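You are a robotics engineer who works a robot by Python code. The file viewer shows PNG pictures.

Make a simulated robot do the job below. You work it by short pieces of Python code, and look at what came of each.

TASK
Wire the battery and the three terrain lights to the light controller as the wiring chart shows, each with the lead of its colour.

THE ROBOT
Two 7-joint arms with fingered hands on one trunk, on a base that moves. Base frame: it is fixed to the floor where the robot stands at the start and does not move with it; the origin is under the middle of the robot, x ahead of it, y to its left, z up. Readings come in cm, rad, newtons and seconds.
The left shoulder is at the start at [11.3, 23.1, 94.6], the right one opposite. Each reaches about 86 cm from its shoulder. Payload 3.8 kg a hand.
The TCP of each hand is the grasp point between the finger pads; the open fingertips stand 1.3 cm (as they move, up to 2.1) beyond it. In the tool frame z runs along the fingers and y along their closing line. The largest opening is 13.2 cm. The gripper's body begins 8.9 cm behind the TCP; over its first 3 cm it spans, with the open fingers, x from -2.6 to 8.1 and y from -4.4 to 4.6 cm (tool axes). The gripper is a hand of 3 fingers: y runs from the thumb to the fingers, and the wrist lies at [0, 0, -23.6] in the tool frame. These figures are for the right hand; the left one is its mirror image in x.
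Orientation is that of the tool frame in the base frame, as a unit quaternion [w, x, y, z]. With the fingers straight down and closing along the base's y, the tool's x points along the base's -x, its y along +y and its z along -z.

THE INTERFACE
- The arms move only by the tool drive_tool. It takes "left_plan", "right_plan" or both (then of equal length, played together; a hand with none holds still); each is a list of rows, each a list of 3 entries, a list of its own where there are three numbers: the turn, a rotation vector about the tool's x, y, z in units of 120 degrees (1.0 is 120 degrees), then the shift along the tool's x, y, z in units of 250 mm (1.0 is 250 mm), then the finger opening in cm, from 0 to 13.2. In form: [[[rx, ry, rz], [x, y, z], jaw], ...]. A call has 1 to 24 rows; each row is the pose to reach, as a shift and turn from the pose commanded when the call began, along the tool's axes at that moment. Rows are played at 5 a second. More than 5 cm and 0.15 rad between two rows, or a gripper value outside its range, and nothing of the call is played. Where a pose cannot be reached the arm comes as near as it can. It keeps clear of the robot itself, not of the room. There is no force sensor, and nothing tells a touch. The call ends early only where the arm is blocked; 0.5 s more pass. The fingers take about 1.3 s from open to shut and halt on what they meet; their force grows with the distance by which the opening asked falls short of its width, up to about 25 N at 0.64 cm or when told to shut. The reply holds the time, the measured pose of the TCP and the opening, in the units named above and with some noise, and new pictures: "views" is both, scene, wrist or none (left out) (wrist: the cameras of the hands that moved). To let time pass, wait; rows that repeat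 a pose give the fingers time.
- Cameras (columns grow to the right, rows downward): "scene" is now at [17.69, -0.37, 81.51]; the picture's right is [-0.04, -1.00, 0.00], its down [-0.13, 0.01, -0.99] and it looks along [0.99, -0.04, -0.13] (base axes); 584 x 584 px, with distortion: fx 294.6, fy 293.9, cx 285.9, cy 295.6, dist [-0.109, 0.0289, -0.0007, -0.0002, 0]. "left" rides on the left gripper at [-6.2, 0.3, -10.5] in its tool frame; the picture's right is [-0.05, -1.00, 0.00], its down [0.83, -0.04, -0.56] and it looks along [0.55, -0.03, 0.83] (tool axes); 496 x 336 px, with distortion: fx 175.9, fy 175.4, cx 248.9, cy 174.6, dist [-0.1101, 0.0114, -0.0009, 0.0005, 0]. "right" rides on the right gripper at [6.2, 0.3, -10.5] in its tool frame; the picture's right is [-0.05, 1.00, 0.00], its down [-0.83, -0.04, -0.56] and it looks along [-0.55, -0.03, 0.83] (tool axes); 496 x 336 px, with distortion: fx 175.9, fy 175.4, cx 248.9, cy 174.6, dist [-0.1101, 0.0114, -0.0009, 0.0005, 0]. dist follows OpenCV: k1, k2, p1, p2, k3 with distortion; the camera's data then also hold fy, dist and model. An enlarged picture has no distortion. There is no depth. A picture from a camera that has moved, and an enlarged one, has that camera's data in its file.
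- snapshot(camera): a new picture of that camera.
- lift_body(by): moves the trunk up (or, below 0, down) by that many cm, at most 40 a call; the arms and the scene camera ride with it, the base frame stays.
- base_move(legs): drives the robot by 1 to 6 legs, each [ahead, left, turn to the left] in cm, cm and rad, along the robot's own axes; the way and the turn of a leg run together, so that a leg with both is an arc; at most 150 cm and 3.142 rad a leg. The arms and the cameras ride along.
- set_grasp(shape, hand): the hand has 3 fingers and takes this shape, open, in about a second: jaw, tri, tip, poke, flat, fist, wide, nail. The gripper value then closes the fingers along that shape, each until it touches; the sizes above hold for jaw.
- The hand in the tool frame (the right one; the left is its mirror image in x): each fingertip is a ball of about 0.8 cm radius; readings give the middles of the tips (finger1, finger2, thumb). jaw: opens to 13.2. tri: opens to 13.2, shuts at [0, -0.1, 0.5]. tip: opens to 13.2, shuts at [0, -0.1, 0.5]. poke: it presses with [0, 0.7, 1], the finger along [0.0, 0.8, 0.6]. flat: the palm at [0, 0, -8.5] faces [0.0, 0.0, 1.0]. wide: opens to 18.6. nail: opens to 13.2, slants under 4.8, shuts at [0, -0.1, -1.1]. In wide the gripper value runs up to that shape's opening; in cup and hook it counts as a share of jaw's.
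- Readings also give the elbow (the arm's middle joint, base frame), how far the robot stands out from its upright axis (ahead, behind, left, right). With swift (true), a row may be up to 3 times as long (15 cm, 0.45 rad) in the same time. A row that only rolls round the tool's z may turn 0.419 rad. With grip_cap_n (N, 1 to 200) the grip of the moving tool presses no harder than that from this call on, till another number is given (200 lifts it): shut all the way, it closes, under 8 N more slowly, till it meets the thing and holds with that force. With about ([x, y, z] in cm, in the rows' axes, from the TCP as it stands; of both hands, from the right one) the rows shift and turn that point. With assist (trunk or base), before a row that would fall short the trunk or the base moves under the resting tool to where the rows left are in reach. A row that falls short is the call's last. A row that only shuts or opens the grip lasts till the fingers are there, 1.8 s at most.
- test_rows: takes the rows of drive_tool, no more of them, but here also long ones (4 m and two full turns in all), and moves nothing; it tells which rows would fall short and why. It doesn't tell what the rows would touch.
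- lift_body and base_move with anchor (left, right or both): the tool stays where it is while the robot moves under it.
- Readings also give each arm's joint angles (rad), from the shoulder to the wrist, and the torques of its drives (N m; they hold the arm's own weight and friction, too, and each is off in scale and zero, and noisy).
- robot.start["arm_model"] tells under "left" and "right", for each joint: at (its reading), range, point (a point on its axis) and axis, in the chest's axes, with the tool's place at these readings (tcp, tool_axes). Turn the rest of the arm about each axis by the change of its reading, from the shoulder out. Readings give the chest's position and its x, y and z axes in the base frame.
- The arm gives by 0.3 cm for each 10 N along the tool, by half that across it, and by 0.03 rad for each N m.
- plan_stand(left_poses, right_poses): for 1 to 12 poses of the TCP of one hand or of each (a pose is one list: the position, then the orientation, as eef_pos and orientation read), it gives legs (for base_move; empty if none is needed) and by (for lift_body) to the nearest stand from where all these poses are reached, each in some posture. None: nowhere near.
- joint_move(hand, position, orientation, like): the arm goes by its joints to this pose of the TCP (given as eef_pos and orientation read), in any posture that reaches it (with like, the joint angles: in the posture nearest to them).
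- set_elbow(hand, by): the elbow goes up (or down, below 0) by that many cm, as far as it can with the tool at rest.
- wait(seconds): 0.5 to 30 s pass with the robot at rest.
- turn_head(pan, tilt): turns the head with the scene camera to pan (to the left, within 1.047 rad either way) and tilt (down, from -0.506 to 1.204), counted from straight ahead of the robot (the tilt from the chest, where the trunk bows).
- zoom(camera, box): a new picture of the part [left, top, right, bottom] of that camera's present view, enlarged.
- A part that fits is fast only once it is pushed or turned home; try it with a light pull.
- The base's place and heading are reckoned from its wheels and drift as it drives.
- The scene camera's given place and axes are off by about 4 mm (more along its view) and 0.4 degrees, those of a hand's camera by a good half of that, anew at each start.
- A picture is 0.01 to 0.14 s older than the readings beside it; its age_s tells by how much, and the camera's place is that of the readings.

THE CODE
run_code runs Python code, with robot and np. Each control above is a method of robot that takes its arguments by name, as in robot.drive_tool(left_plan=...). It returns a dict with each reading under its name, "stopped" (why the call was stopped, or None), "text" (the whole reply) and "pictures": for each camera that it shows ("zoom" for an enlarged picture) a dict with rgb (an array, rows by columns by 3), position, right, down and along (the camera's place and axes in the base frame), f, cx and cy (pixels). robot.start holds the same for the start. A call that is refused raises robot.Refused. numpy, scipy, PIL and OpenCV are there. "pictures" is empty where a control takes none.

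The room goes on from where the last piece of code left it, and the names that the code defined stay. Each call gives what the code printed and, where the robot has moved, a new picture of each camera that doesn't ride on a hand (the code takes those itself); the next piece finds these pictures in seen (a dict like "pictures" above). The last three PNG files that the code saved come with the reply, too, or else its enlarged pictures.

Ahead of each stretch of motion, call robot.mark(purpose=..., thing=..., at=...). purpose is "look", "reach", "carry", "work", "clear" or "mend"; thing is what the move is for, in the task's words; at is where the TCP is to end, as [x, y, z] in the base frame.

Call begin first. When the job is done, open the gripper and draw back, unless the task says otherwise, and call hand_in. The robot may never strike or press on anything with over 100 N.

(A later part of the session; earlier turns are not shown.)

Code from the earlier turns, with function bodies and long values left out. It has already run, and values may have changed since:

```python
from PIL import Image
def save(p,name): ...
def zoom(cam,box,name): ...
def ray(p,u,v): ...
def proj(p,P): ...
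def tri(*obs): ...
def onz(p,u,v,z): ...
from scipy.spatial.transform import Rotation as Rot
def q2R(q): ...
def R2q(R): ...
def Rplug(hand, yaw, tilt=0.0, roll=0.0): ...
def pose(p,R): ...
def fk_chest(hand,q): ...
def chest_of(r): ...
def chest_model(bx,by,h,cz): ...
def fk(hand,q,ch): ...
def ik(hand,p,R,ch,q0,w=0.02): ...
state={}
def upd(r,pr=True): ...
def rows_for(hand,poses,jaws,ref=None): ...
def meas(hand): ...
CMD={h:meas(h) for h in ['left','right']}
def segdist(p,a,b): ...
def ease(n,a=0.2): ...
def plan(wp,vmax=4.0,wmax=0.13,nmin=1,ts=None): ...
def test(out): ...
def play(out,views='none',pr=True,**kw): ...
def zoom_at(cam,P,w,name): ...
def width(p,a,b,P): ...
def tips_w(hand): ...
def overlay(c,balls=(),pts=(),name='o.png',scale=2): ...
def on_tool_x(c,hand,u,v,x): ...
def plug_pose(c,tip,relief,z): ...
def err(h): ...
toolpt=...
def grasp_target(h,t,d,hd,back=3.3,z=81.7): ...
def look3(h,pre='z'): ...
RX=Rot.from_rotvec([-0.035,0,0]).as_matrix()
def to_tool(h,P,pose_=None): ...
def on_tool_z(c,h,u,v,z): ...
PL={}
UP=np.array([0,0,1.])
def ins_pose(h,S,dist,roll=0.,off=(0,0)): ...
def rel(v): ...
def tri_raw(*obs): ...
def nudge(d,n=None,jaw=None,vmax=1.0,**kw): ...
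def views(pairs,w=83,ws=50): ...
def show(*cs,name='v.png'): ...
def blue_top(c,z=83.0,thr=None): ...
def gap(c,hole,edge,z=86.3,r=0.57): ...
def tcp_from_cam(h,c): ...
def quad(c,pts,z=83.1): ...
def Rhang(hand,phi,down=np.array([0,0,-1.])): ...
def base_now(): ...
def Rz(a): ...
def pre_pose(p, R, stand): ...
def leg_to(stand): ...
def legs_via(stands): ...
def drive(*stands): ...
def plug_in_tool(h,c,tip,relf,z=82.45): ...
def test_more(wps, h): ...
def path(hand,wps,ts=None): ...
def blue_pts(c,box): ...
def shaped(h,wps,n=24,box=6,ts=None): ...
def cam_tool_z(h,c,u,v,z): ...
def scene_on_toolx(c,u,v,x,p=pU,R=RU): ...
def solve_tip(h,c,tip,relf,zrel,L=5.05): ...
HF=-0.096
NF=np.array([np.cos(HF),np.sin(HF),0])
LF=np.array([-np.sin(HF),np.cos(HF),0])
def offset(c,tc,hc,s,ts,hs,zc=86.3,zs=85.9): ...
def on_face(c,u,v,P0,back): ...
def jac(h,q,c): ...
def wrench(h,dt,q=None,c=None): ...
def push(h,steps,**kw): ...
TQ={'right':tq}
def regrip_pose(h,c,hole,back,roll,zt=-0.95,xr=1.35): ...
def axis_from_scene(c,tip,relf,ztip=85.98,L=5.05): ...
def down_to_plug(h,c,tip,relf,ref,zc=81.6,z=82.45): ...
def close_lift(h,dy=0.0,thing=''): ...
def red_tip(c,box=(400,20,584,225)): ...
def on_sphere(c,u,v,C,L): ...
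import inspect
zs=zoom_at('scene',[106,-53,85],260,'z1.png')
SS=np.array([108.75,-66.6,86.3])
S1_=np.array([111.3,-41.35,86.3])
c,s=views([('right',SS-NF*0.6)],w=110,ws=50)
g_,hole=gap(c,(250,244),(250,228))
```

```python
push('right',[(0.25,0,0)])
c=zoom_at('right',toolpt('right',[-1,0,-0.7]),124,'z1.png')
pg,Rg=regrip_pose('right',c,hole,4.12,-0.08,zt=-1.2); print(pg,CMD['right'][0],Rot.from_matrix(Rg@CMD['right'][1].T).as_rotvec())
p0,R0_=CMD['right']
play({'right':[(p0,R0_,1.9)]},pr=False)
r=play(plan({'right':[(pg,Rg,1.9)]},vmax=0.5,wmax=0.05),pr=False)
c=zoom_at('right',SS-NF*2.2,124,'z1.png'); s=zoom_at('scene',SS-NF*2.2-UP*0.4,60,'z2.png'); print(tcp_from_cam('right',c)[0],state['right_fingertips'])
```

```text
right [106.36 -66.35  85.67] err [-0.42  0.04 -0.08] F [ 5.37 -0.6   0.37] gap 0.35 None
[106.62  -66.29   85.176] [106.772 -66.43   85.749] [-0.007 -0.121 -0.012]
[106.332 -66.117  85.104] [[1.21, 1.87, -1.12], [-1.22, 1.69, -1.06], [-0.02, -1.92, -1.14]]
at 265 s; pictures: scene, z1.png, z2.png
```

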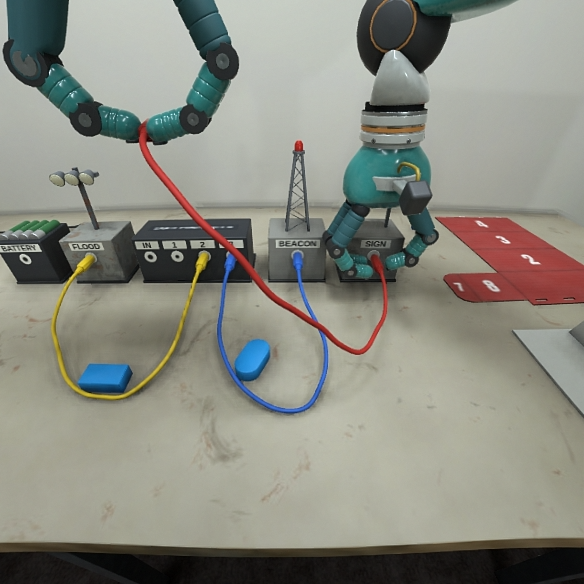

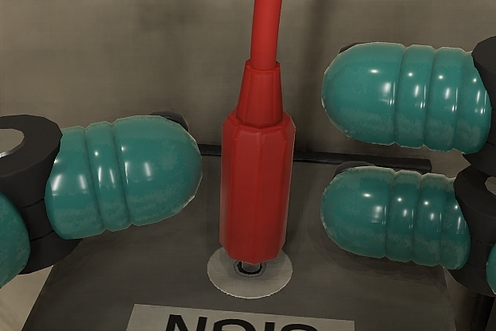

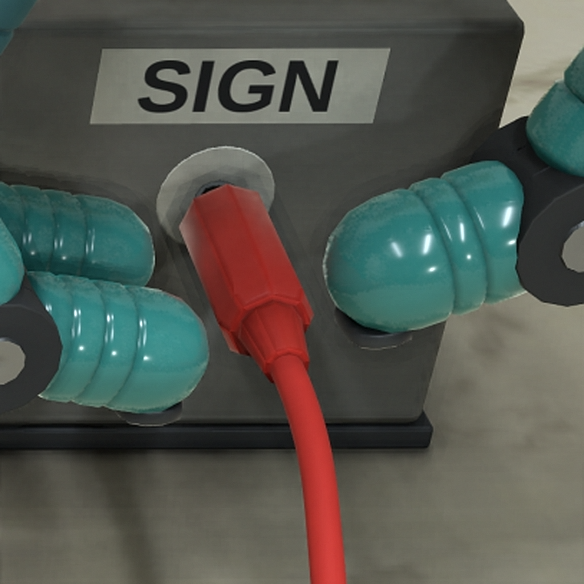

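```python
print(gap(c,(250,268),(250,262)), tri((c,262,62),(s,290,362)), tri((c,250,268),(s,216,197)))
p0,R0_=CMD['right']; TQ['right']=np.array(state['right_joint torques'])
play({'right':[(p0,R0_,0.0),(p0,R0_,0.0)]},grip_cap_n=11,pr=False)
print(state['right_finger_gap'],state['right_fingertips'],wrench('right',np.array(state['right_joint torques'])-TQ['right'])[2])
c=zoom_at('right',SS-NF*2.2,124,'z1.png'); s=zoom_at('scene',SS-NF*2.2-UP*0.4,60,'z2.png')
```

```text
(array([ 0.68, -0.05, -0.57]), array([108.9 , -66.54,  86.3 ])) (array([104.93, -65.98,  85.92]), [0.12, 0.12]) (array([109.56, -66.62,  85.64]), [0.04, 0.04])
0.61 [[1.14, 1.02, -1.07], [-1.21, 0.96, -1.07], [0.01, -1.23, -1.32]] [ 0.49  0.3  -0.03]
at 267 s; pictures: scene, z1.png, z2.png
```

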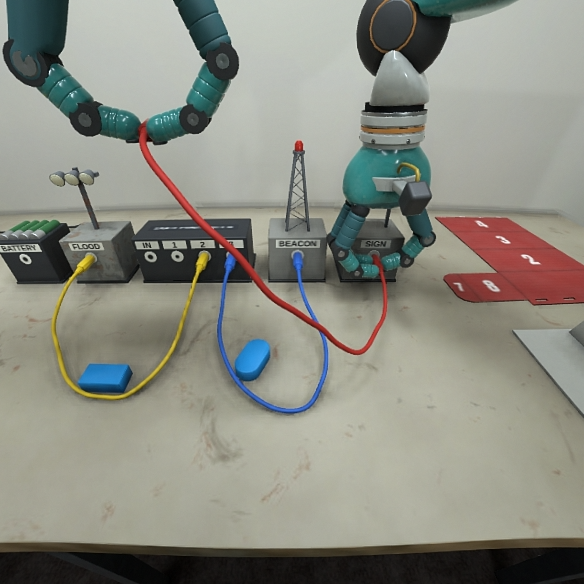

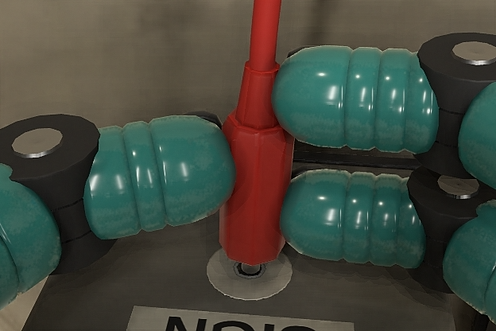

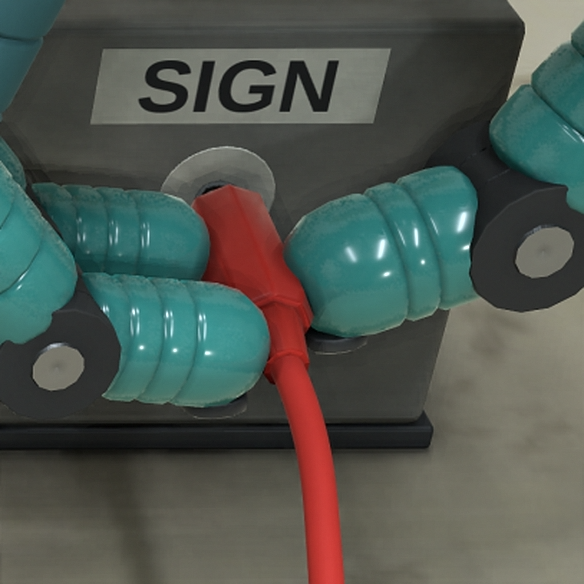

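```python
push('right',[(0.3,0,0.02),(0.6,0,0.04),(0.9,0,0.05),(1.2,0,0.05)])
c=zoom_at('right',SS-NF*1.8,124,'z1.png'); s=zoom_at('scene',SS-NF*1.8-UP*0.4,60,'z2.png')
```

```text
right [106.95 -66.43  85.27] err [-0.86 -0.11  0.04] F [11.52  1.25 -1.32] gap 0.59 None
at 268 s; pictures: scene, z1.png, z2.png
```

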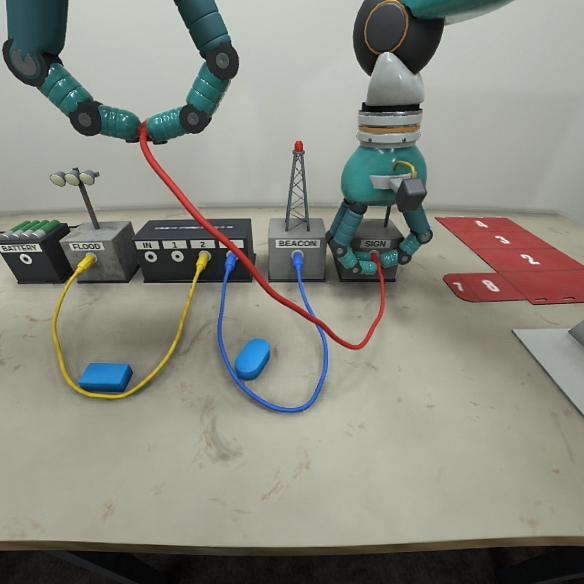

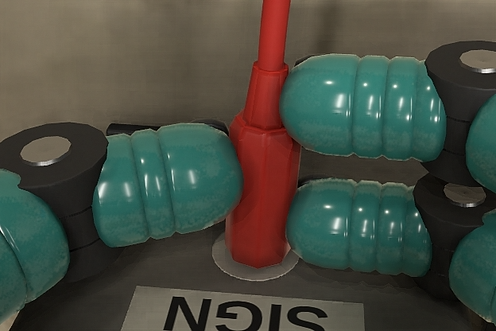

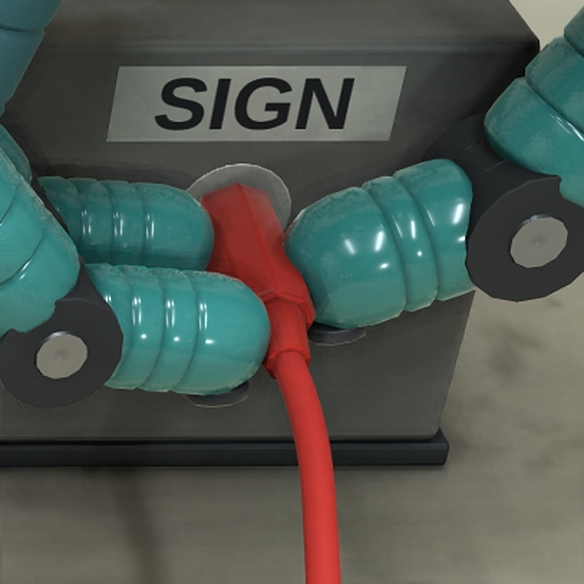

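```python
print(gap(c,(255,250),(256,267))); g_,hole=gap(c,(255,250),(256,267)); print(rel(hole-onz(c,270,63,86.3+0.25)))
```

```text
(array([ 0.11, -0.08, -0.57]), array([108.81, -66.47,  86.3 ]))
[ 3.79 -0.18 -0.25]
at 268 s; pictures: none, as the robot has not moved
```

```python
push('right',[(0.15,0,0)])
c=zoom_at('right',SS-NF*1.8,124,'z1.png')
push('right',[(-0.5,0,0),(-1.05,0,0)])
c2=zoom_at('right',SS-NF*1.8,124,'z2.png')
```

```text
right [106.98 -66.44  85.3 ] err [-0.98 -0.11  0.07] F [13.43  0.85 -1.82] gap 0.59 None
right [106.94 -66.44  85.24] err [ 0.03 -0.12  0.01] F [-2.93 -0.08  0.46] gap 0.59 None
at 269 s; pictures: scene, z1.png, z2.png
```

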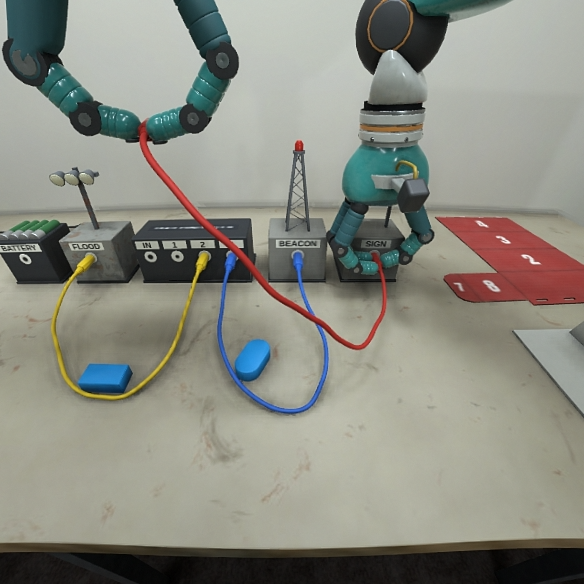

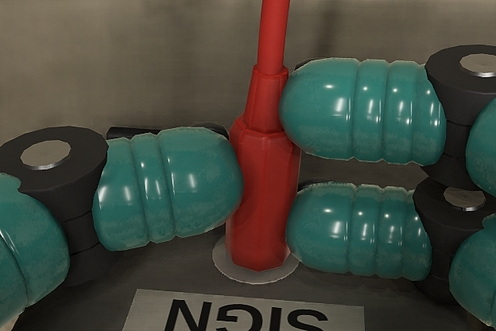

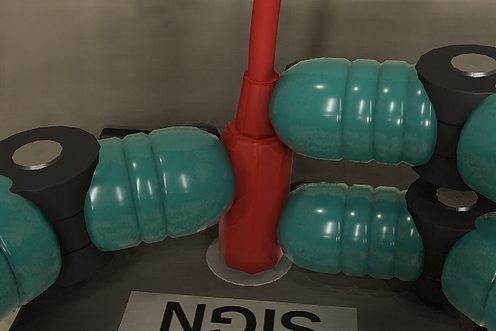

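```python
robot.mark(purpose='clear',thing='red lead, plug in SIGN',at=[99,-66,104])
p0,R0_=CMD['right']
play({'right':[(p0+NF*0.1,R0_,2.2)]},pr=False)
cl=zoom_at('left',toolpt('left',[1,0,-0.7]),124,'z1.png'); print(state['left_finger_gap'])
pI,RI=ins_pose('left',S1_,1.7,-0.38); print(pI)
W={'right':[(p0+np.array([-0.6,0,3.0]),R0_,2.3),(p0+np.array([-3.5,0.3,10]),R0_,2.3),(np.array([99,-65,105.]),Rplug('right',HF),2.3)],
   'left':[(pI+np.array([-1.5,-0.3,10]),Rplug('left',HF+0.05,0,-0.2),0),(pI+np.array([-0.3,0.1,3.5]),RI,0),(pI,RI,0)]}
out=plan(W,vmax=2.0,wmax=0.1); test(out)
print([round(float(np.linalg.norm(a[0]-b[0])),1) for a,b in zip(out['left'],out['right'])])
```

```text
0.56
[105.763 -41.601  85.692]
14 rows: every row is in reach
left fingertips at the last pose, as now bent (base frame): [[104.4, -41.9, 87.1], [106.7, -42.4, 87.0], [105.9, -40.0, 86.4]]
right fingertips at the last pose, as now bent (base frame): [[97.8, -63.0, 106.0], [100.2, -63.2, 106.1], [98.7, -67.0, 106.2]]
[27.5, 26.8, 25.9, 25.1, 24.5, 24.2, 24.2, 24.5, 25.3, 26.6, 28.1, 29.7, 30.7, 31.1]
at 270 s; pictures: scene, z1.png
```

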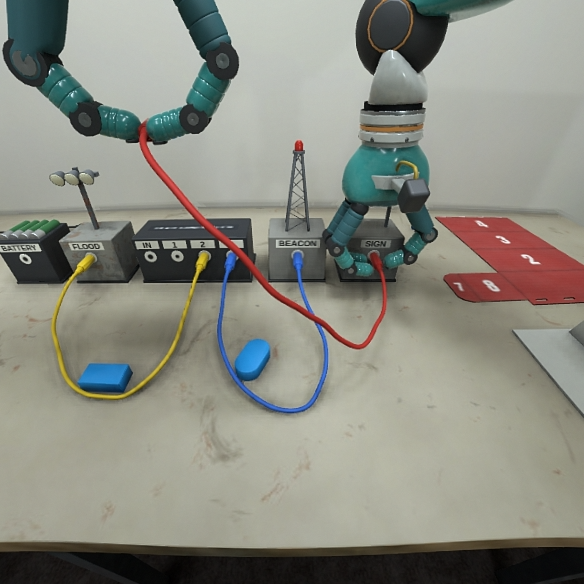

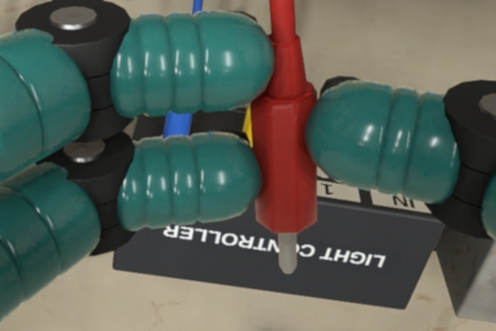

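```python
a_,d_,b_=solve_tip('left',cl,(288,273),(285,38),-0.8); print(a_,d_,b_); PL['left']=(a_,d_)
pI,RI=ins_pose('left',S1_,1.7,-0.38); print(pI)
W['left']=[(pI+np.array([-1.5,-0.3,10]),Rplug('left',HF+0.05,0,-0.2),0),(pI+np.array([-0.3,0.1,3.5]),RI,0),(pI,RI,0)]
out=plan(W,vmax=2.0,wmax=0.1)
robot.mark(purpose='carry',thing='red lead, plug for socket 1',at=[float(x) for x in pI])
r=play(out,grip_cap_n=5)
c,s=views([('left',S1_-NF*0.8)],w=110,ws=70); show(c,s)
```

```text
[ 3.668 -0.766 -1.055] [ 0.995 -0.082 -0.05 ] [-1.359 -0.352 -0.8  ]
[105.787 -41.571  85.666]
left [105.53, -41.86, 85.71] plugdir [ 0.981 -0.191 -0.016] z [-0.086 -0.361 -0.929] gap 0.56 q [1.386, 1.012, -1.405, 1.665, 1.784, -1.028, -0.827] elb [91.24, -9.76, 116.03]
right [98.95, -64.96, 105.02] plugdir [ 0.996 -0.094 -0.   ] z [ 0.     0.004 -1.   ] gap 2.09 q [2.238, 0.977, -1.866, 1.857, 2.091, -1.23, -0.45] elb [81.93, -88.1, 136.97]
t 272.9 stopped None base [57.86, -49.67, -0.098] chest [56.88, -49.63, 117.76]
right err [-0.05  0.04  0.02] [ 0.004 -0.     0.002] tips [[1.13, 1.83, -1.11], [-1.27, 1.91, -1.13], [0.02, -2.08, -1.17]]
left err [-0.26 -0.29  0.04] [ 0.001 -0.001 -0.002] tips [[-1.28, 0.88, -1.1], [1.16, 0.86, -1.09], [0.02, -1.42, -1.34]]
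at 273 s; pictures: scene, v.png
```

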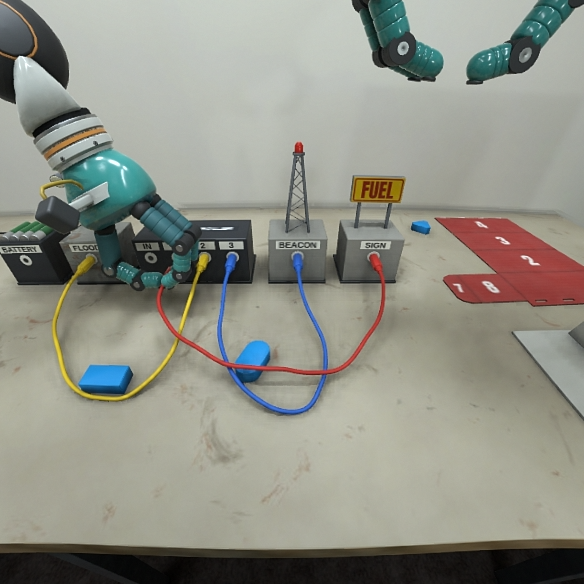

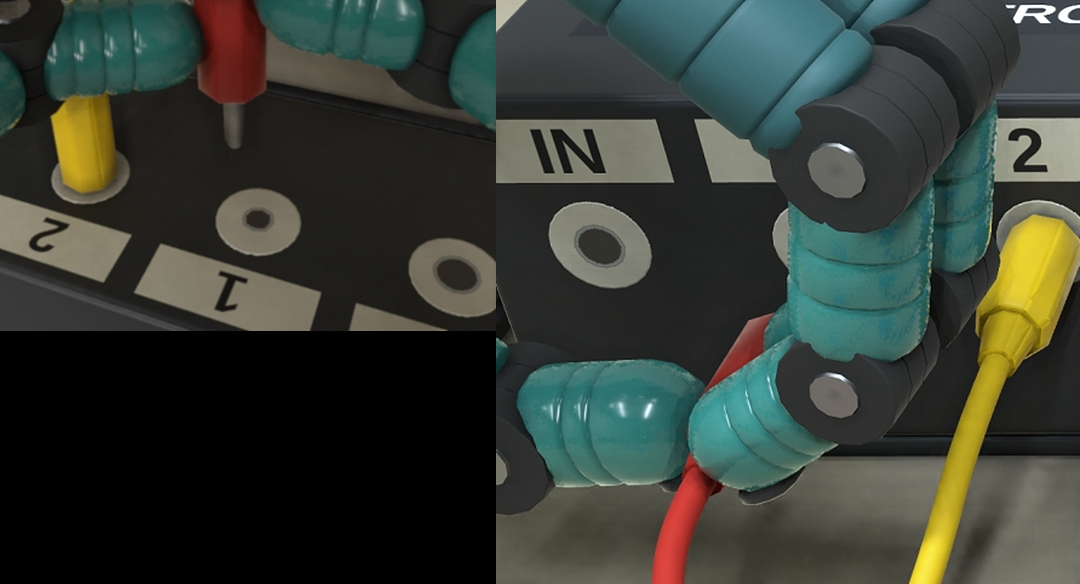

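```python
cr=zoom_at('right',S1_-NF*1.8,60,'z1.png')
s2=zoom_at('scene',S1_-NF*4-UP*0.3,60,'z2.png')
cl=zoom_at('left',S1_-NF*3.2,140,'z3.png')
```

```text
at 273 s; pictures: z1.png, z2.png, z3.png
```

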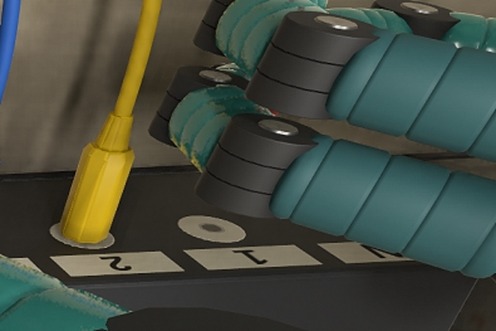

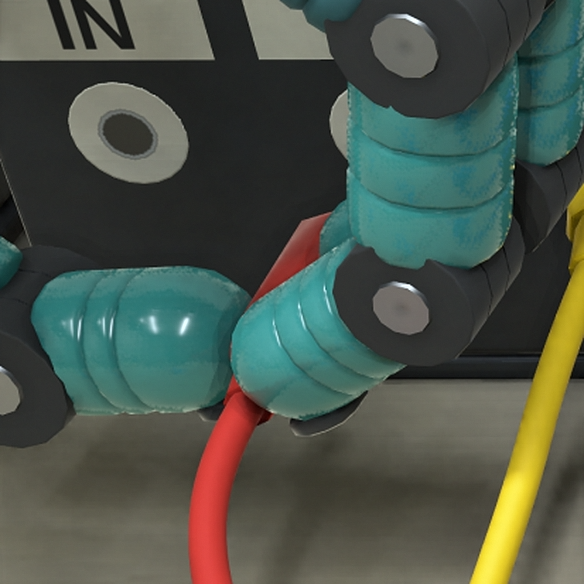

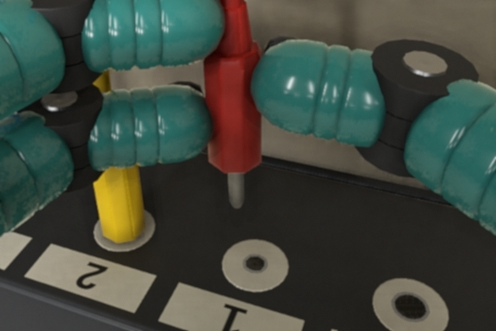

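```python
cl2=zoom_at('left',toolpt('left',[1,0,-0.7]),124,'z3.png')
for z_ in [86.1,86.3,86.5]:
    A=onz(cl,410,307,z_); B=onz(cl,255,264,z_); D=onz(cl,125,228,z_); print(z_,A,B,D,np.linalg.norm(A-B).round(2),np.linalg.norm(A-D).round(2))
print(onz(s2,128,133,85.9),onz(zs,89,241,85.9),onz(zs,29,241,85.9),np.linalg.norm(onz(zs,89,241,85.9)-onz(zs,29,241,85.9)))
print(tri((cl,410,307),(s2,128,133)))
```

```text
86.1 [111.7  -37.58  86.1 ] [111.39 -41.17  86.1 ] [111.08 -44.76  86.1 ] 3.6 7.21
86.3 [111.47 -37.57  86.3 ] [111.16 -41.09  86.3 ] [110.86 -44.6   86.3 ] 3.53 7.06
86.5 [111.23 -37.56  86.5 ] [110.93 -41.    86.5 ] [110.63 -44.43  86.5 ] 3.45 6.9
[111.89 -37.63  85.9 ] [111.49 -41.16  85.9 ] [111.84 -37.63  85.9 ] 3.547308839106057
(array([111.99, -37.59,  85.85]), [0.0, 0.0])
at 273 s; pictures: z3.png
```

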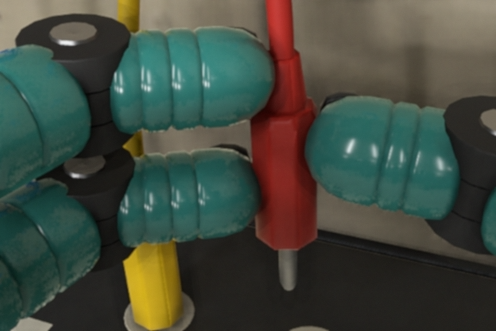

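```python
Hh=onz(cl,255,264,86.25); A=onz(cl,410,307,86.25)
s3=dict(s2); s3['position']=np.array(s2['position'])+(A-onz(s2,128,133,85.9))
pc,Rc=tcp_from_cam('left',cl2)
for px in [(246,403),(243,398),(248,408)]:
    X,e=tri((cl2,284,56),(s3,*px)); xt=Rc.T@(X-pc); a_,d_,b_=solve_tip('left',cl2,(288,290),(284,56),xt[2])
    tw=pc+Rc@a_; print(px,e,xt.round(2),a_.round(2),'dir',rel(Rc@d_),'to hole',rel(Hh-tw))
# predicted outline of the body's front end in the head picture for several tip heights
im=Image.fromarray(s2['rgb']).copy(); from PIL import ImageDraw; dr=ImageDraw.Draw(im)
for zt,col in [(-0.8,'cyan'),(-1.05,'yellow')]:
    a_=cam_tool_z('left',cl2,288,290,zt); d_=PL['left'][1]; ctr=pc+Rc@(a_-d_*1.45)
    pts=[tuple(proj(s3,ctr+0.58*(LF*np.cos(t)+UP*np.sin(t)))) for t in np.linspace(0,2*np.pi,30)]; dr.line(pts,fill=col)
    print(zt,rel(Hh-(pc+Rc@a_)))
im.save('z2.png')
```

```text
(246, 403) [0.01, 0.01] [-1.45 -0.33 -1.04] [ 3.59 -0.76 -1.15] dir [ 1.   -0.01 -0.03] to hole [ 1.71  0.44 -0.05]
(243, 398) [0.0, 0.0] [-1.48 -0.31 -1.12] [ 3.55 -0.75 -1.19] dir [ 1.   -0.01 -0.04] to hole [ 1.74  0.42 -0.09]
(248, 408) [0.03, 0.03] [-1.43 -0.35 -0.97] [ 3.62 -0.76 -1.12] dir [ 1.   -0.01 -0.02] to hole [ 1.68  0.45 -0.02]
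-0.8 [1.35 0.57 0.3 ]
-1.05 [1.6  0.47 0.05]
at 273 s; pictures: z2.png
```

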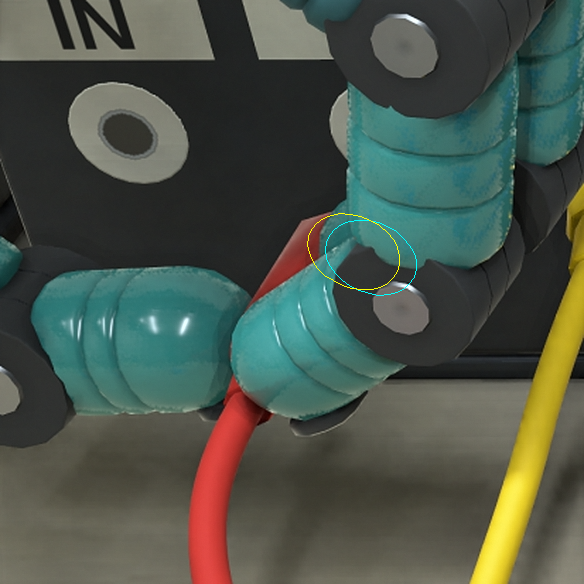

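```python
robot.mark(purpose='work',thing='red lead, plug into socket 1',at=[109.0,-41.4,85.7])
r=nudge({'left':(1.3,0.43,-0.02)},pr=False)
c=zoom_at('left',Hh-NF*0.9,83,'z1.png'); s2=zoom_at('scene',S1_-NF*3-UP*0.3,60,'z2.png'); print(meas('left')[0],rel(err('left')),state['left_finger_gap'])
```

```text
[106.84 -41.42  85.53] [-0.27 -0.18 -0.12] 0.56
at 274 s; pictures: scene, z1.png, z2.png
```

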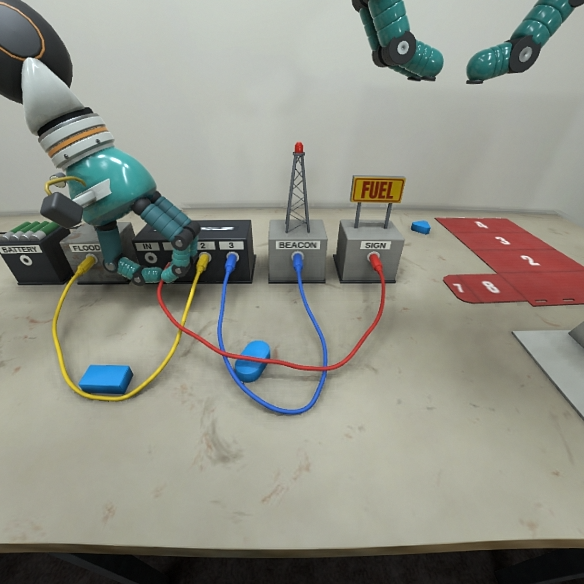

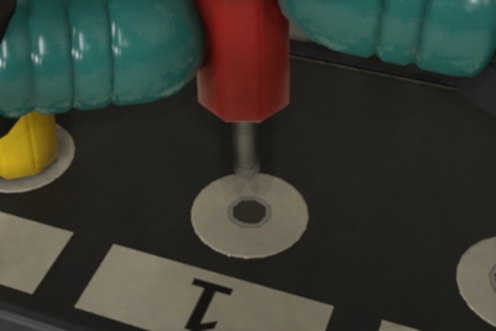

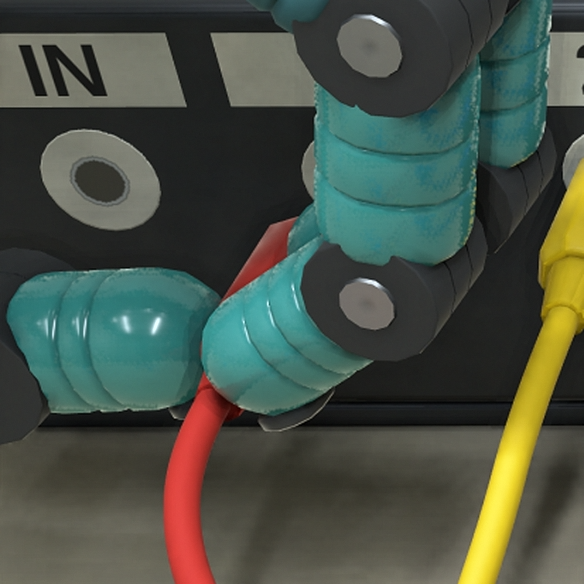

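```python
pc,Rc=tcp_from_cam('left',c); Hh=onz(c,249,212,86.25)
for zt in [-1.05,-1.17,-1.3]:
    a_=cam_tool_z('left',c,247,182,zt); print(zt,a_.round(2),rel(Hh-(pc+Rc@a_)),Hh)
```

```text
-1.05 [ 3.69 -0.79 -1.05] [0.52 0.03 0.02] [111.19 -41.06  86.25]
-1.17 [ 3.57 -0.77 -1.17] [ 0.64 -0.02 -0.1 ] [111.19 -41.06  86.25]
-1.3 [ 3.43 -0.76 -1.3 ] [ 0.77 -0.06 -0.23] [111.19 -41.06  86.25]
at 274 s; pictures: none, as the robot has not moved
```

```python
TQ['left']=np.array(state['left_joint torques'])
push('left',[(0.4,0,0),(0.75,0,0),(1.1,0,0),(1.45,0,0)])
c=zoom_at('left',Hh-NF*1.8,124,'z1.png'); s2=zoom_at('scene',S1_-NF*2-UP*0.3,60,'z2.png')
```

```text
left [108.39 -41.57  85.7 ] err [-0.16 -0.18  0.05] F [ 3.23 -0.15 -0.49] gap 0.6 None
at 275 s; pictures: scene, z1.png, z2.png
```

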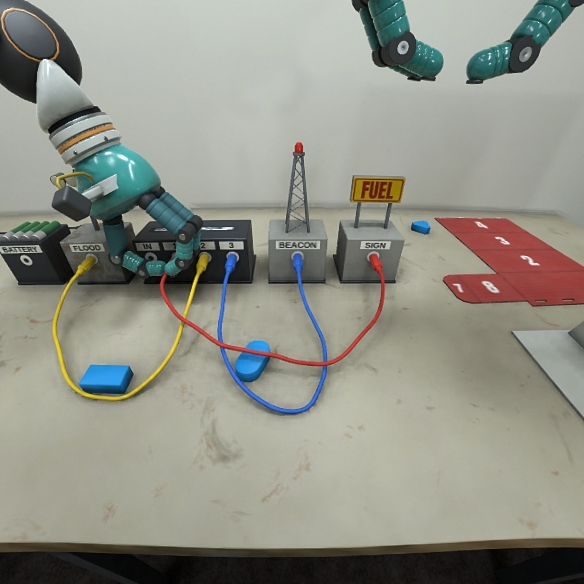

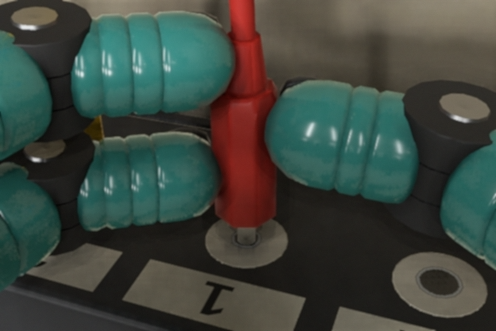

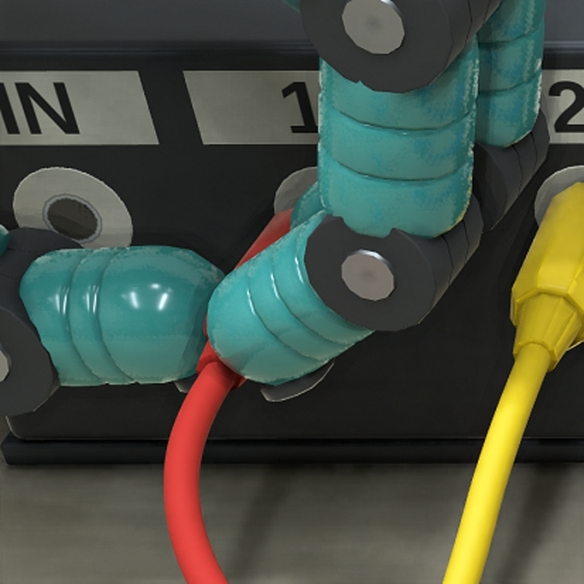

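```python
print(gap(c,(246,238),(246,226),z=86.25))
push('left',[(0.1,0,0),(0.35,0,0),(0.65,0,0),(0.95,0,0),(1.25,0,0)],grip_cap_n=10)
c=zoom_at('left',Hh-NF*1.8,124,'z1.png'); s2=zoom_at('scene',S1_-NF*2-UP*0.3,60,'z2.png')
```

```text
(array([ 0.79, -0.21, -0.57]), array([111.09, -41.09,  86.25]))
left [109.31 -41.65  85.67] err [-0.49 -0.17  0.02] F [10.   -0.37  0.77] gap 0.49 None
at 276 s; pictures: scene, z1.png, z2.png
```

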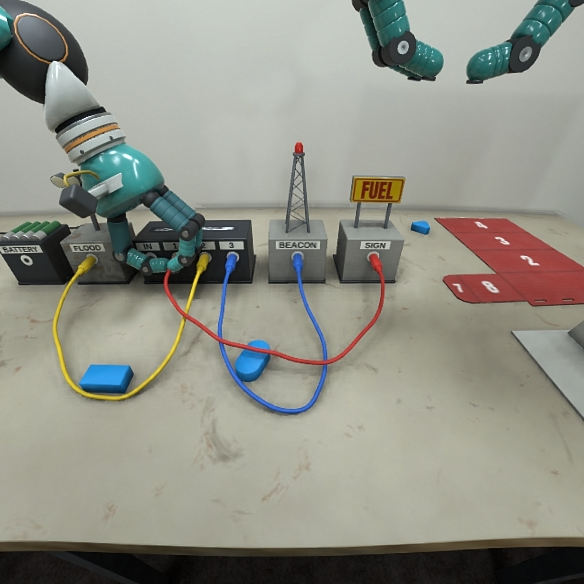

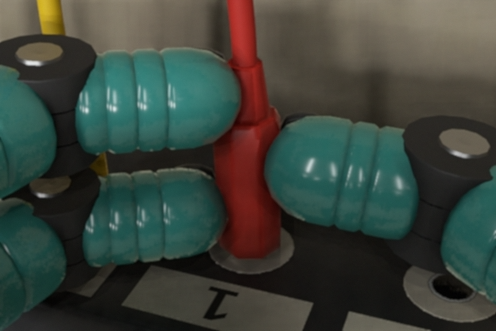

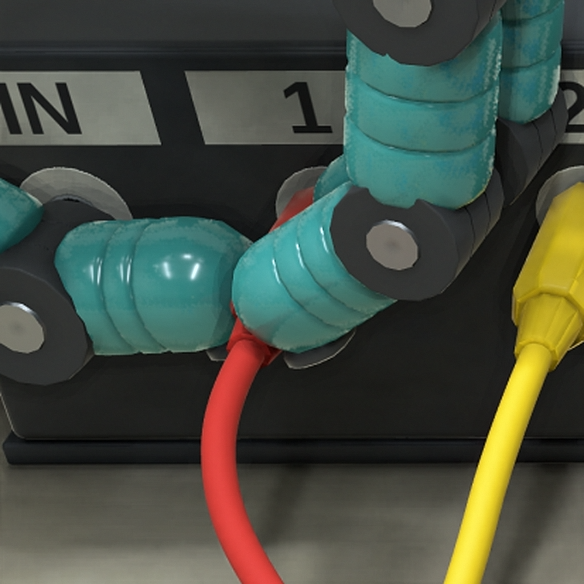

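```python
g_,hole=gap(c,(251,243),(251,258),z=86.25); print(g_,hole)
print(rel(hole-onz(c,246,64,86.25+0.25)))
print('scene: red relief',rel(onz(s2,325,207,85.9)-onz(s2,250,352,85.9)),'yellow',rel(onz(s2,591,207,85.9)-onz(s2,535,355,85.9)))
```

```text
[ 0.15 -0.2  -0.57] [111.04 -41.02  86.25]
[ 3.59 -0.05 -0.25]
scene: red relief [3.75 0.14 0.  ] yellow [3.82 0.11 0.  ]
at 276 s; pictures: none, as the robot has not moved
```

```python
push('left',[(0.12,0,0)])
push('left',[(-0.4,0,0),(-0.82,0,0)])
c=zoom_at('left',Hh-NF*1.8,124,'z1.png'); s2=zoom_at('scene',S1_-NF*2-UP*0.3,60,'z2.png')
```

```text
left [109.33 -41.65  85.66] err [-0.59 -0.17  0.01] F [12.21 -0.55  0.65] gap 0.49 None
left [109.14 -41.72  85.62] err [ 0.05 -0.26 -0.03] F [-0.64  1.07  3.  ] gap 0.46 None
at 277 s; pictures: scene, z1.png, z2.png
```

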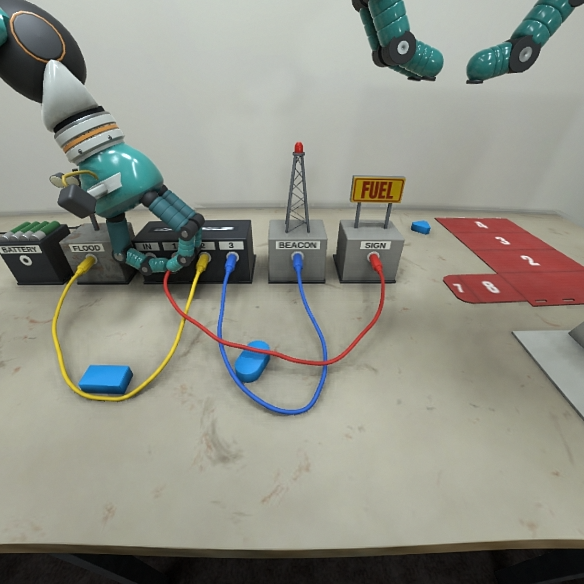

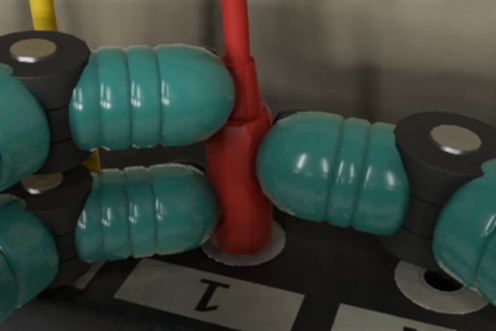

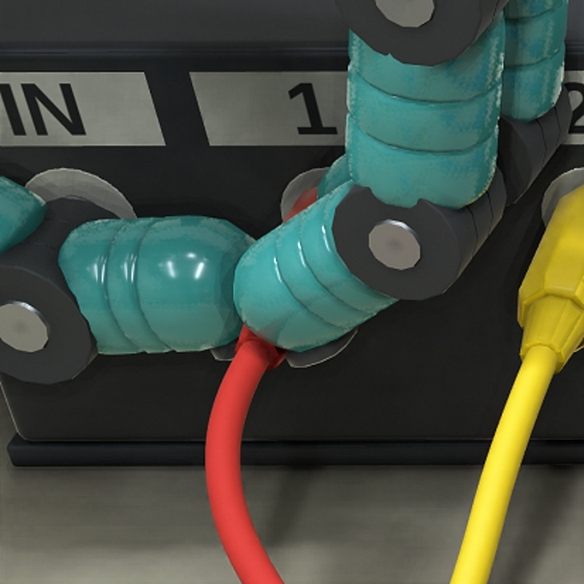

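```python
push('left',[(-0.2,0,-0.04)])
c=zoom_at('left',Hh-NF*1.8,124,'z1.png'); s2=zoom_at('scene',S1_-NF*2-UP*0.3,60,'z2.png')
```

```text
left [109.05 -41.65  85.62] err [ 0.16 -0.2   0.01] F [-3.74  0.84  1.32] gap 0.44 None
at 278 s; pictures: scene, z1.png, z2.png
```

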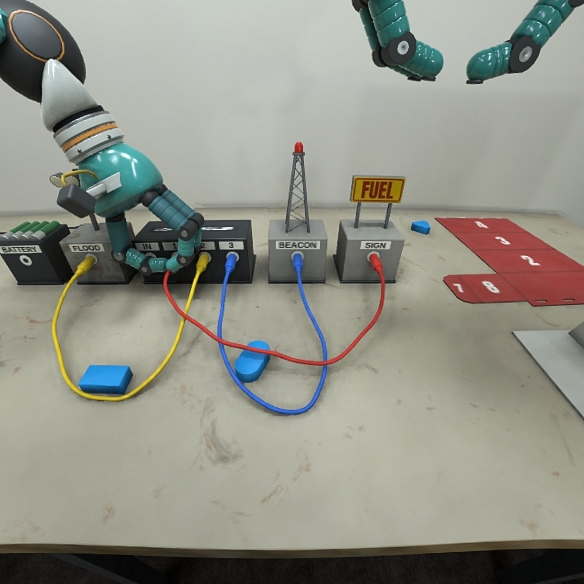

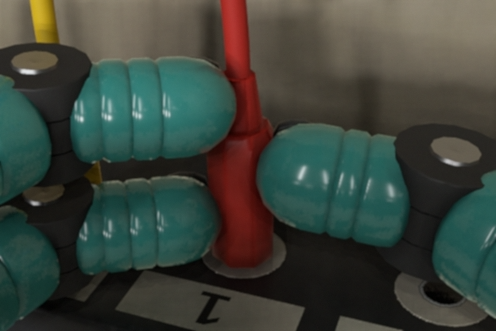

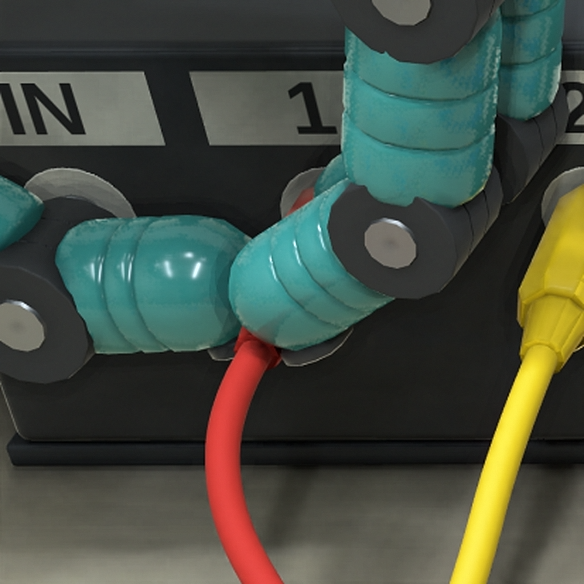

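```python
p0,R0_=CMD['left']
robot.mark(purpose='clear',thing='red lead, plug in socket 1',at=[103,-27,107])
play({'left':[(p0+NF*0.2,R0_,2.0)]},pr=False)
p0,R0_=CMD['left']; upz=-R0_[:,2]
W={'left':[(p0+upz*3.0-NF*0.6,R0_,2.0),(p0+np.array([-3.5,4,10]),Rplug('left',HF+0.15,0,-0.2),2.3),(np.array([102,-27,107.]),Rplug('left',0.7),2.3)]}
out=plan(W,vmax=2.5,wmax=0.12)
if test(out): r=play(out)
zs=zoom_at('scene',[106,-47,85],200,'z1.png'); z2=zoom_at('scene',[96,-45,83],220,'z2.png')
print(blue_top(z2))
```

```text
15 rows: every row is in reach
left fingertips at the last pose, as now bent (base frame): [[102.0, -29.2, 108.0], [103.9, -27.7, 108.1], [100.7, -25.7, 108.2]]
left [101.86, -27.25, 107.05] plugdir [0.766 0.643 0.003] z [ 0.001  0.003 -1.   ] gap 2.08 q [1.868, 1.433, -1.415, 1.951, 1.911, -1.574, 0.14] elb [83.73, -3.52, 129.86]
right [98.87, -64.99, 105.21] plugdir [ 0.995 -0.096  0.002] z [ 0.002  0.002 -1.   ] gap 2.09 q [2.253, 0.986, -1.862, 1.864, 2.091, -1.237, -0.445] elb [81.6, -88.35, 137.23]
t 281.9 stopped None base [57.86, -49.67, -0.098] chest [57.13, -49.85, 117.62]
left err [-0.14 -0.25  0.05] [ 0.003 -0.001 -0.002] tips [[-1.18, 1.9, -0.96], [1.23, 1.89, -1.05], [-0.01, -2.06, -1.14]]
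[(108.2, -47.2, 1.2, 17.9, 86.9), (110.5, -56.8, 1.2, 11.6, 82.9), (98.1, -51.2, 2.3, 1.1, 69.9), (93.7, -50.2, 10.9, 2.0, 42.0), (95.7, -50.2, 2.6, 3.1, 61.9), (95.3, -36.8, 4.4, 2.5, 84.3)]
at 282 s; pictures: scene, z1.png, z2.png
```

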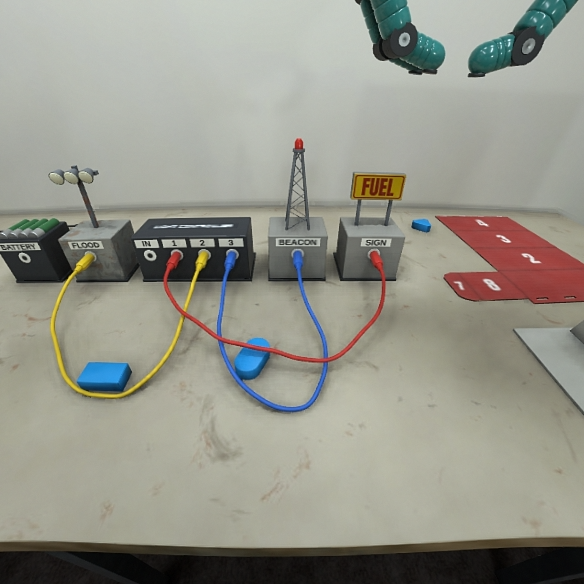

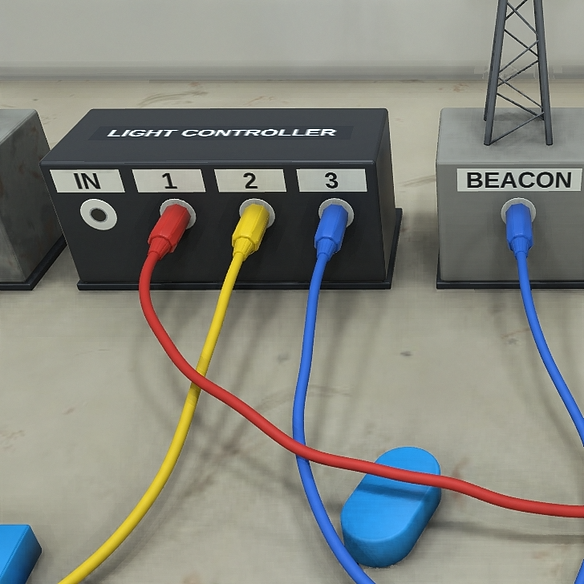

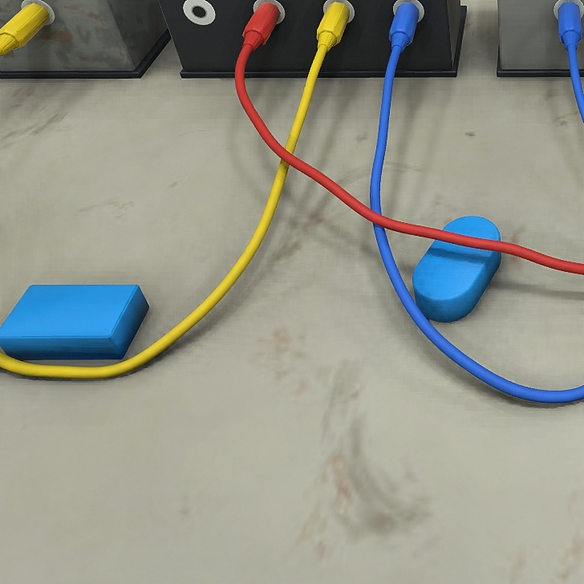

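```python
def R2q(R):
    x,y,z,w=Rot.from_matrix(R).as_quat(); return [float(w),float(x),float(y),float(z)]
Rg=Rplug('right',-1.57)@RX
print(robot.plan_stand(right_poses=[[133.5,-18,81.6]+R2q(Rg)])['text'])
q0=np.array([1.9,0.6,-1.6,1.2,1.6,-1.2,1.0])
for st in [(61.4,-0.7,0.56),(61,-3,0.5),(62,-2,0.62),(62,-2,0.7),(60,-2,0.53),(63,-1,0.6),(58,-12,0.35),(58,-14,0.5)]:
    o=[]
    for cz in [117.7,112,106]:
        ch=chest_model(*st,cz); q,e1,e2=ik('right',np.array([133.5,-18,81.6]),Rg,ch,q0); o.append((cz,e1,e2,round(q[3],2)))
    print(st,o,'leg dist',np.hypot(88.4-st[0],-20.5-st[1]).round(1),np.hypot(81.7-st[0],31.7-st[1]).round(1))
```

```text
legs: [[7.5, 7.5, 0.0], [0.0, 0.0, 1.571]]
by: -10.0
(61.4, -0.7, 0.56) [(117.7, 0.0, 0.0, np.float64(1.0)), (112, 0.0, 0.0, np.float64(1.2)), (106, 0.0, 0.0, np.float64(1.34))] leg dist 33.5 38.2
(61, -3, 0.5) [(117.7, 0.0, 0.0, np.float64(0.86)), (112, 0.0, 0.0, np.float64(1.09)), (106, 0.0, 0.0, np.float64(1.25))] leg dist 32.5 40.4
(62, -2, 0.62) [(117.7, 0.0, 0.0, np.float64(1.13)), (112, 0.0, 0.0, np.float64(1.3)), (106, 0.0, 0.0, np.float64(1.43))] leg dist 32.2 39.0
(62, -2, 0.7) [(117.7, 0.0, 0.0, np.float64(1.22)), (112, 0.0, 0.0, np.float64(1.37)), (106, 0.0, 0.0, np.float64(1.48))] leg dist 32.2 39.0
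(60, -2, 0.53) [(117.7, 0.0, 0.0, np.float64(0.82)), (112, 0.0, 0.0, np.float64(1.07)), (106, 0.0, 0.0, np.float64(1.22))] leg dist 33.9 40.1
(63, -1, 0.6) [(117.7, 0.0, 0.0, np.float64(1.17)), (112, 0.0, 0.0, np.float64(1.34)), (106, 0.0, 0.0, np.float64(1.46))] leg dist 32.0 37.7
(58, -12, 0.35) [(117.7, 2.58, 0.064, np.float64(0.19)), (112, 0.71, 0.018, np.float64(0.19)), (106, 0.0, 0.0, np.float64(0.61))] leg dist 31.6 49.7
(58, -14, 0.5) [(117.7, 0.75, 0.019, np.float64(0.19)), (112, 0.0, 0.0, np.float64(0.66)), (106, 0.0, 0.0, np.float64(0.92))] leg dist 31.1 51.5
at 282 s; pictures: scene
```

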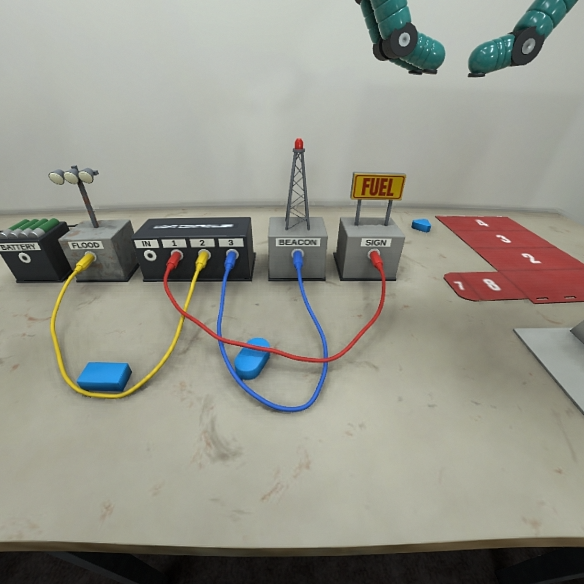

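```python
robot.mark(purpose='reach',thing='black lead, first plug',at=[133.5,-18,81.6])
r=drive((55.5,-19,0.22),(61.2,-1.5,0.56))
robot.mark(purpose='look',thing='black lead',at=[float(x) for x in meas('right')[0]])
r=upd(robot.turn_head(pan=-0.5,tilt=0.6),False); sc=r['pictures']['scene']
z1=zoom_at('scene',[133.5,-18,82.45],70,'z1.png'); z2=zoom_at('scene',[134,0,82.45],260,'z2.png')
```

```text
left [81.73, 43.29, 107.13] plugdir [0.209 0.978 0.001] z [-0.001  0.002 -1.   ] gap 2.08 q [1.868, 1.433, -1.417, 1.951, 1.911, -1.573, 0.14] elb [52.63, 50.63, 129.57]
right [102.58, 11.65, 105.14] plugdir [ 0.841  0.541 -0.001] z [-0.002  0.001 -1.   ] gap 2.09 q [2.253, 0.986, -1.862, 1.866, 2.089, -1.236, -0.445] elb [103.47, -17.27, 137.38]
t 287.1 stopped None base [60.84, -1.22, 0.563] chest [60.33, -1.96, 117.6]
at 288 s; pictures: scene, z1.png, z2.png
```

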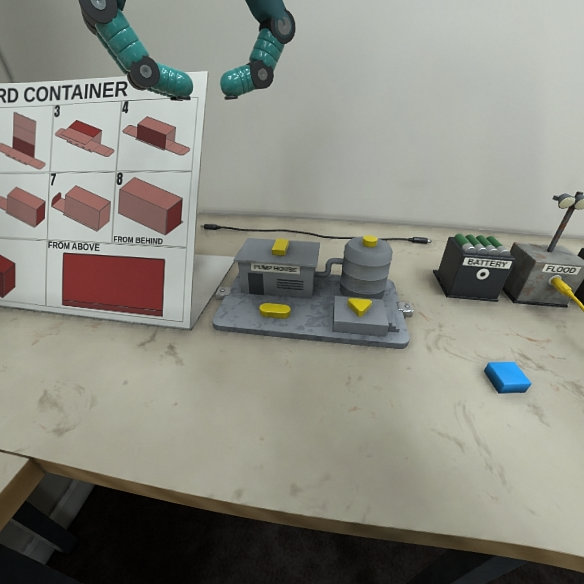

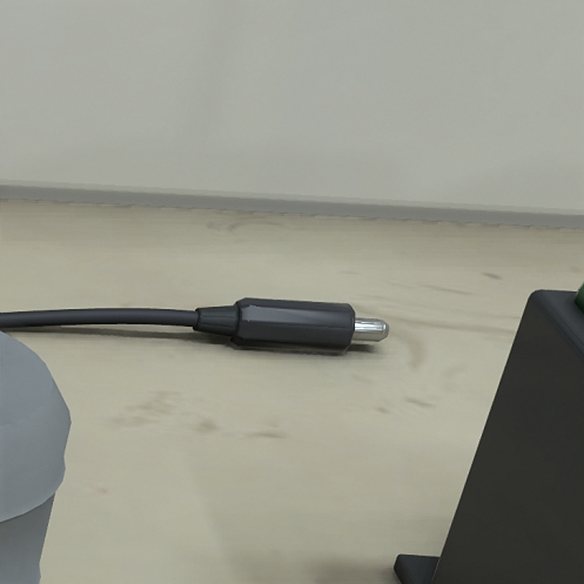

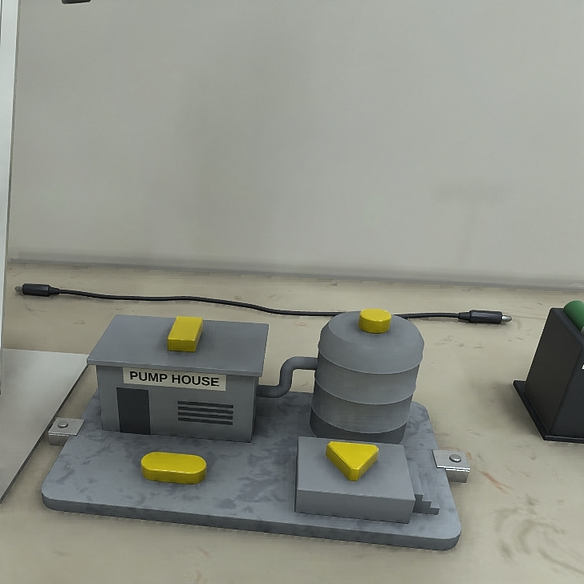

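```python
for z_ in [82.1,82.45]:
    P=[onz(z1,*p,z_) for p in [(389,329),(351,327),(238,321),(197,318)]]; print(z_,P,[round(float(np.linalg.norm(P[i]-P[i+1])),2) for i in range(3)])
    print(plug_pose(z1,(389,329),(197,318),z_))
dist=np.linalg.norm(P[1]-z1['position']); print('dia',50/z1['f']*dist,'pin',22/z1['f']*dist)
print([onz(z2,*p,82.4) for p in [(15,289),(58,292),(200,298),(300,313),(440,315),(511,318)]])
print(z1['position'])
```

```text
82.1 [array([132.58, -20.42,  82.1 ]), array([132.64, -19.53,  82.1 ]), array([132.85, -16.84,  82.1 ]), array([132.98, -15.88,  82.1 ])] [0.89, 2.7, 0.97]
(array([132.58, -20.42,  82.1 ]), array([-0.088, -0.996,  0.   ]), np.float64(-1.6586751325681337), np.float64(4.557587080901471))
82.45 [array([131.75, -20.03,  82.45]), array([131.82, -19.15,  82.45]), array([132.02, -16.51,  82.45]), array([132.14, -15.56,  82.45])] [0.88, 2.65, 0.96]
(array([131.75, -20.03,  82.45]), array([-0.087, -0.996,  0.   ]), np.float64(-1.6578242687063387), np.float64(4.48698116777862))
dia 1.3806734335015969 pin 0.6074963107407026
[array([136.21,  26.14,  82.4 ]), array([135.68,  21.72,  82.4 ]), array([134.98,   7.83,  82.4 ]), array([131.96,  -1.4 ,  82.4 ]), array([132.27, -13.93,  82.4 ]), array([131.97, -20.07,  82.4 ])]
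[ 79.06   4.76 104.72]
at 288 s; pictures: none, as the robot has not moved
```

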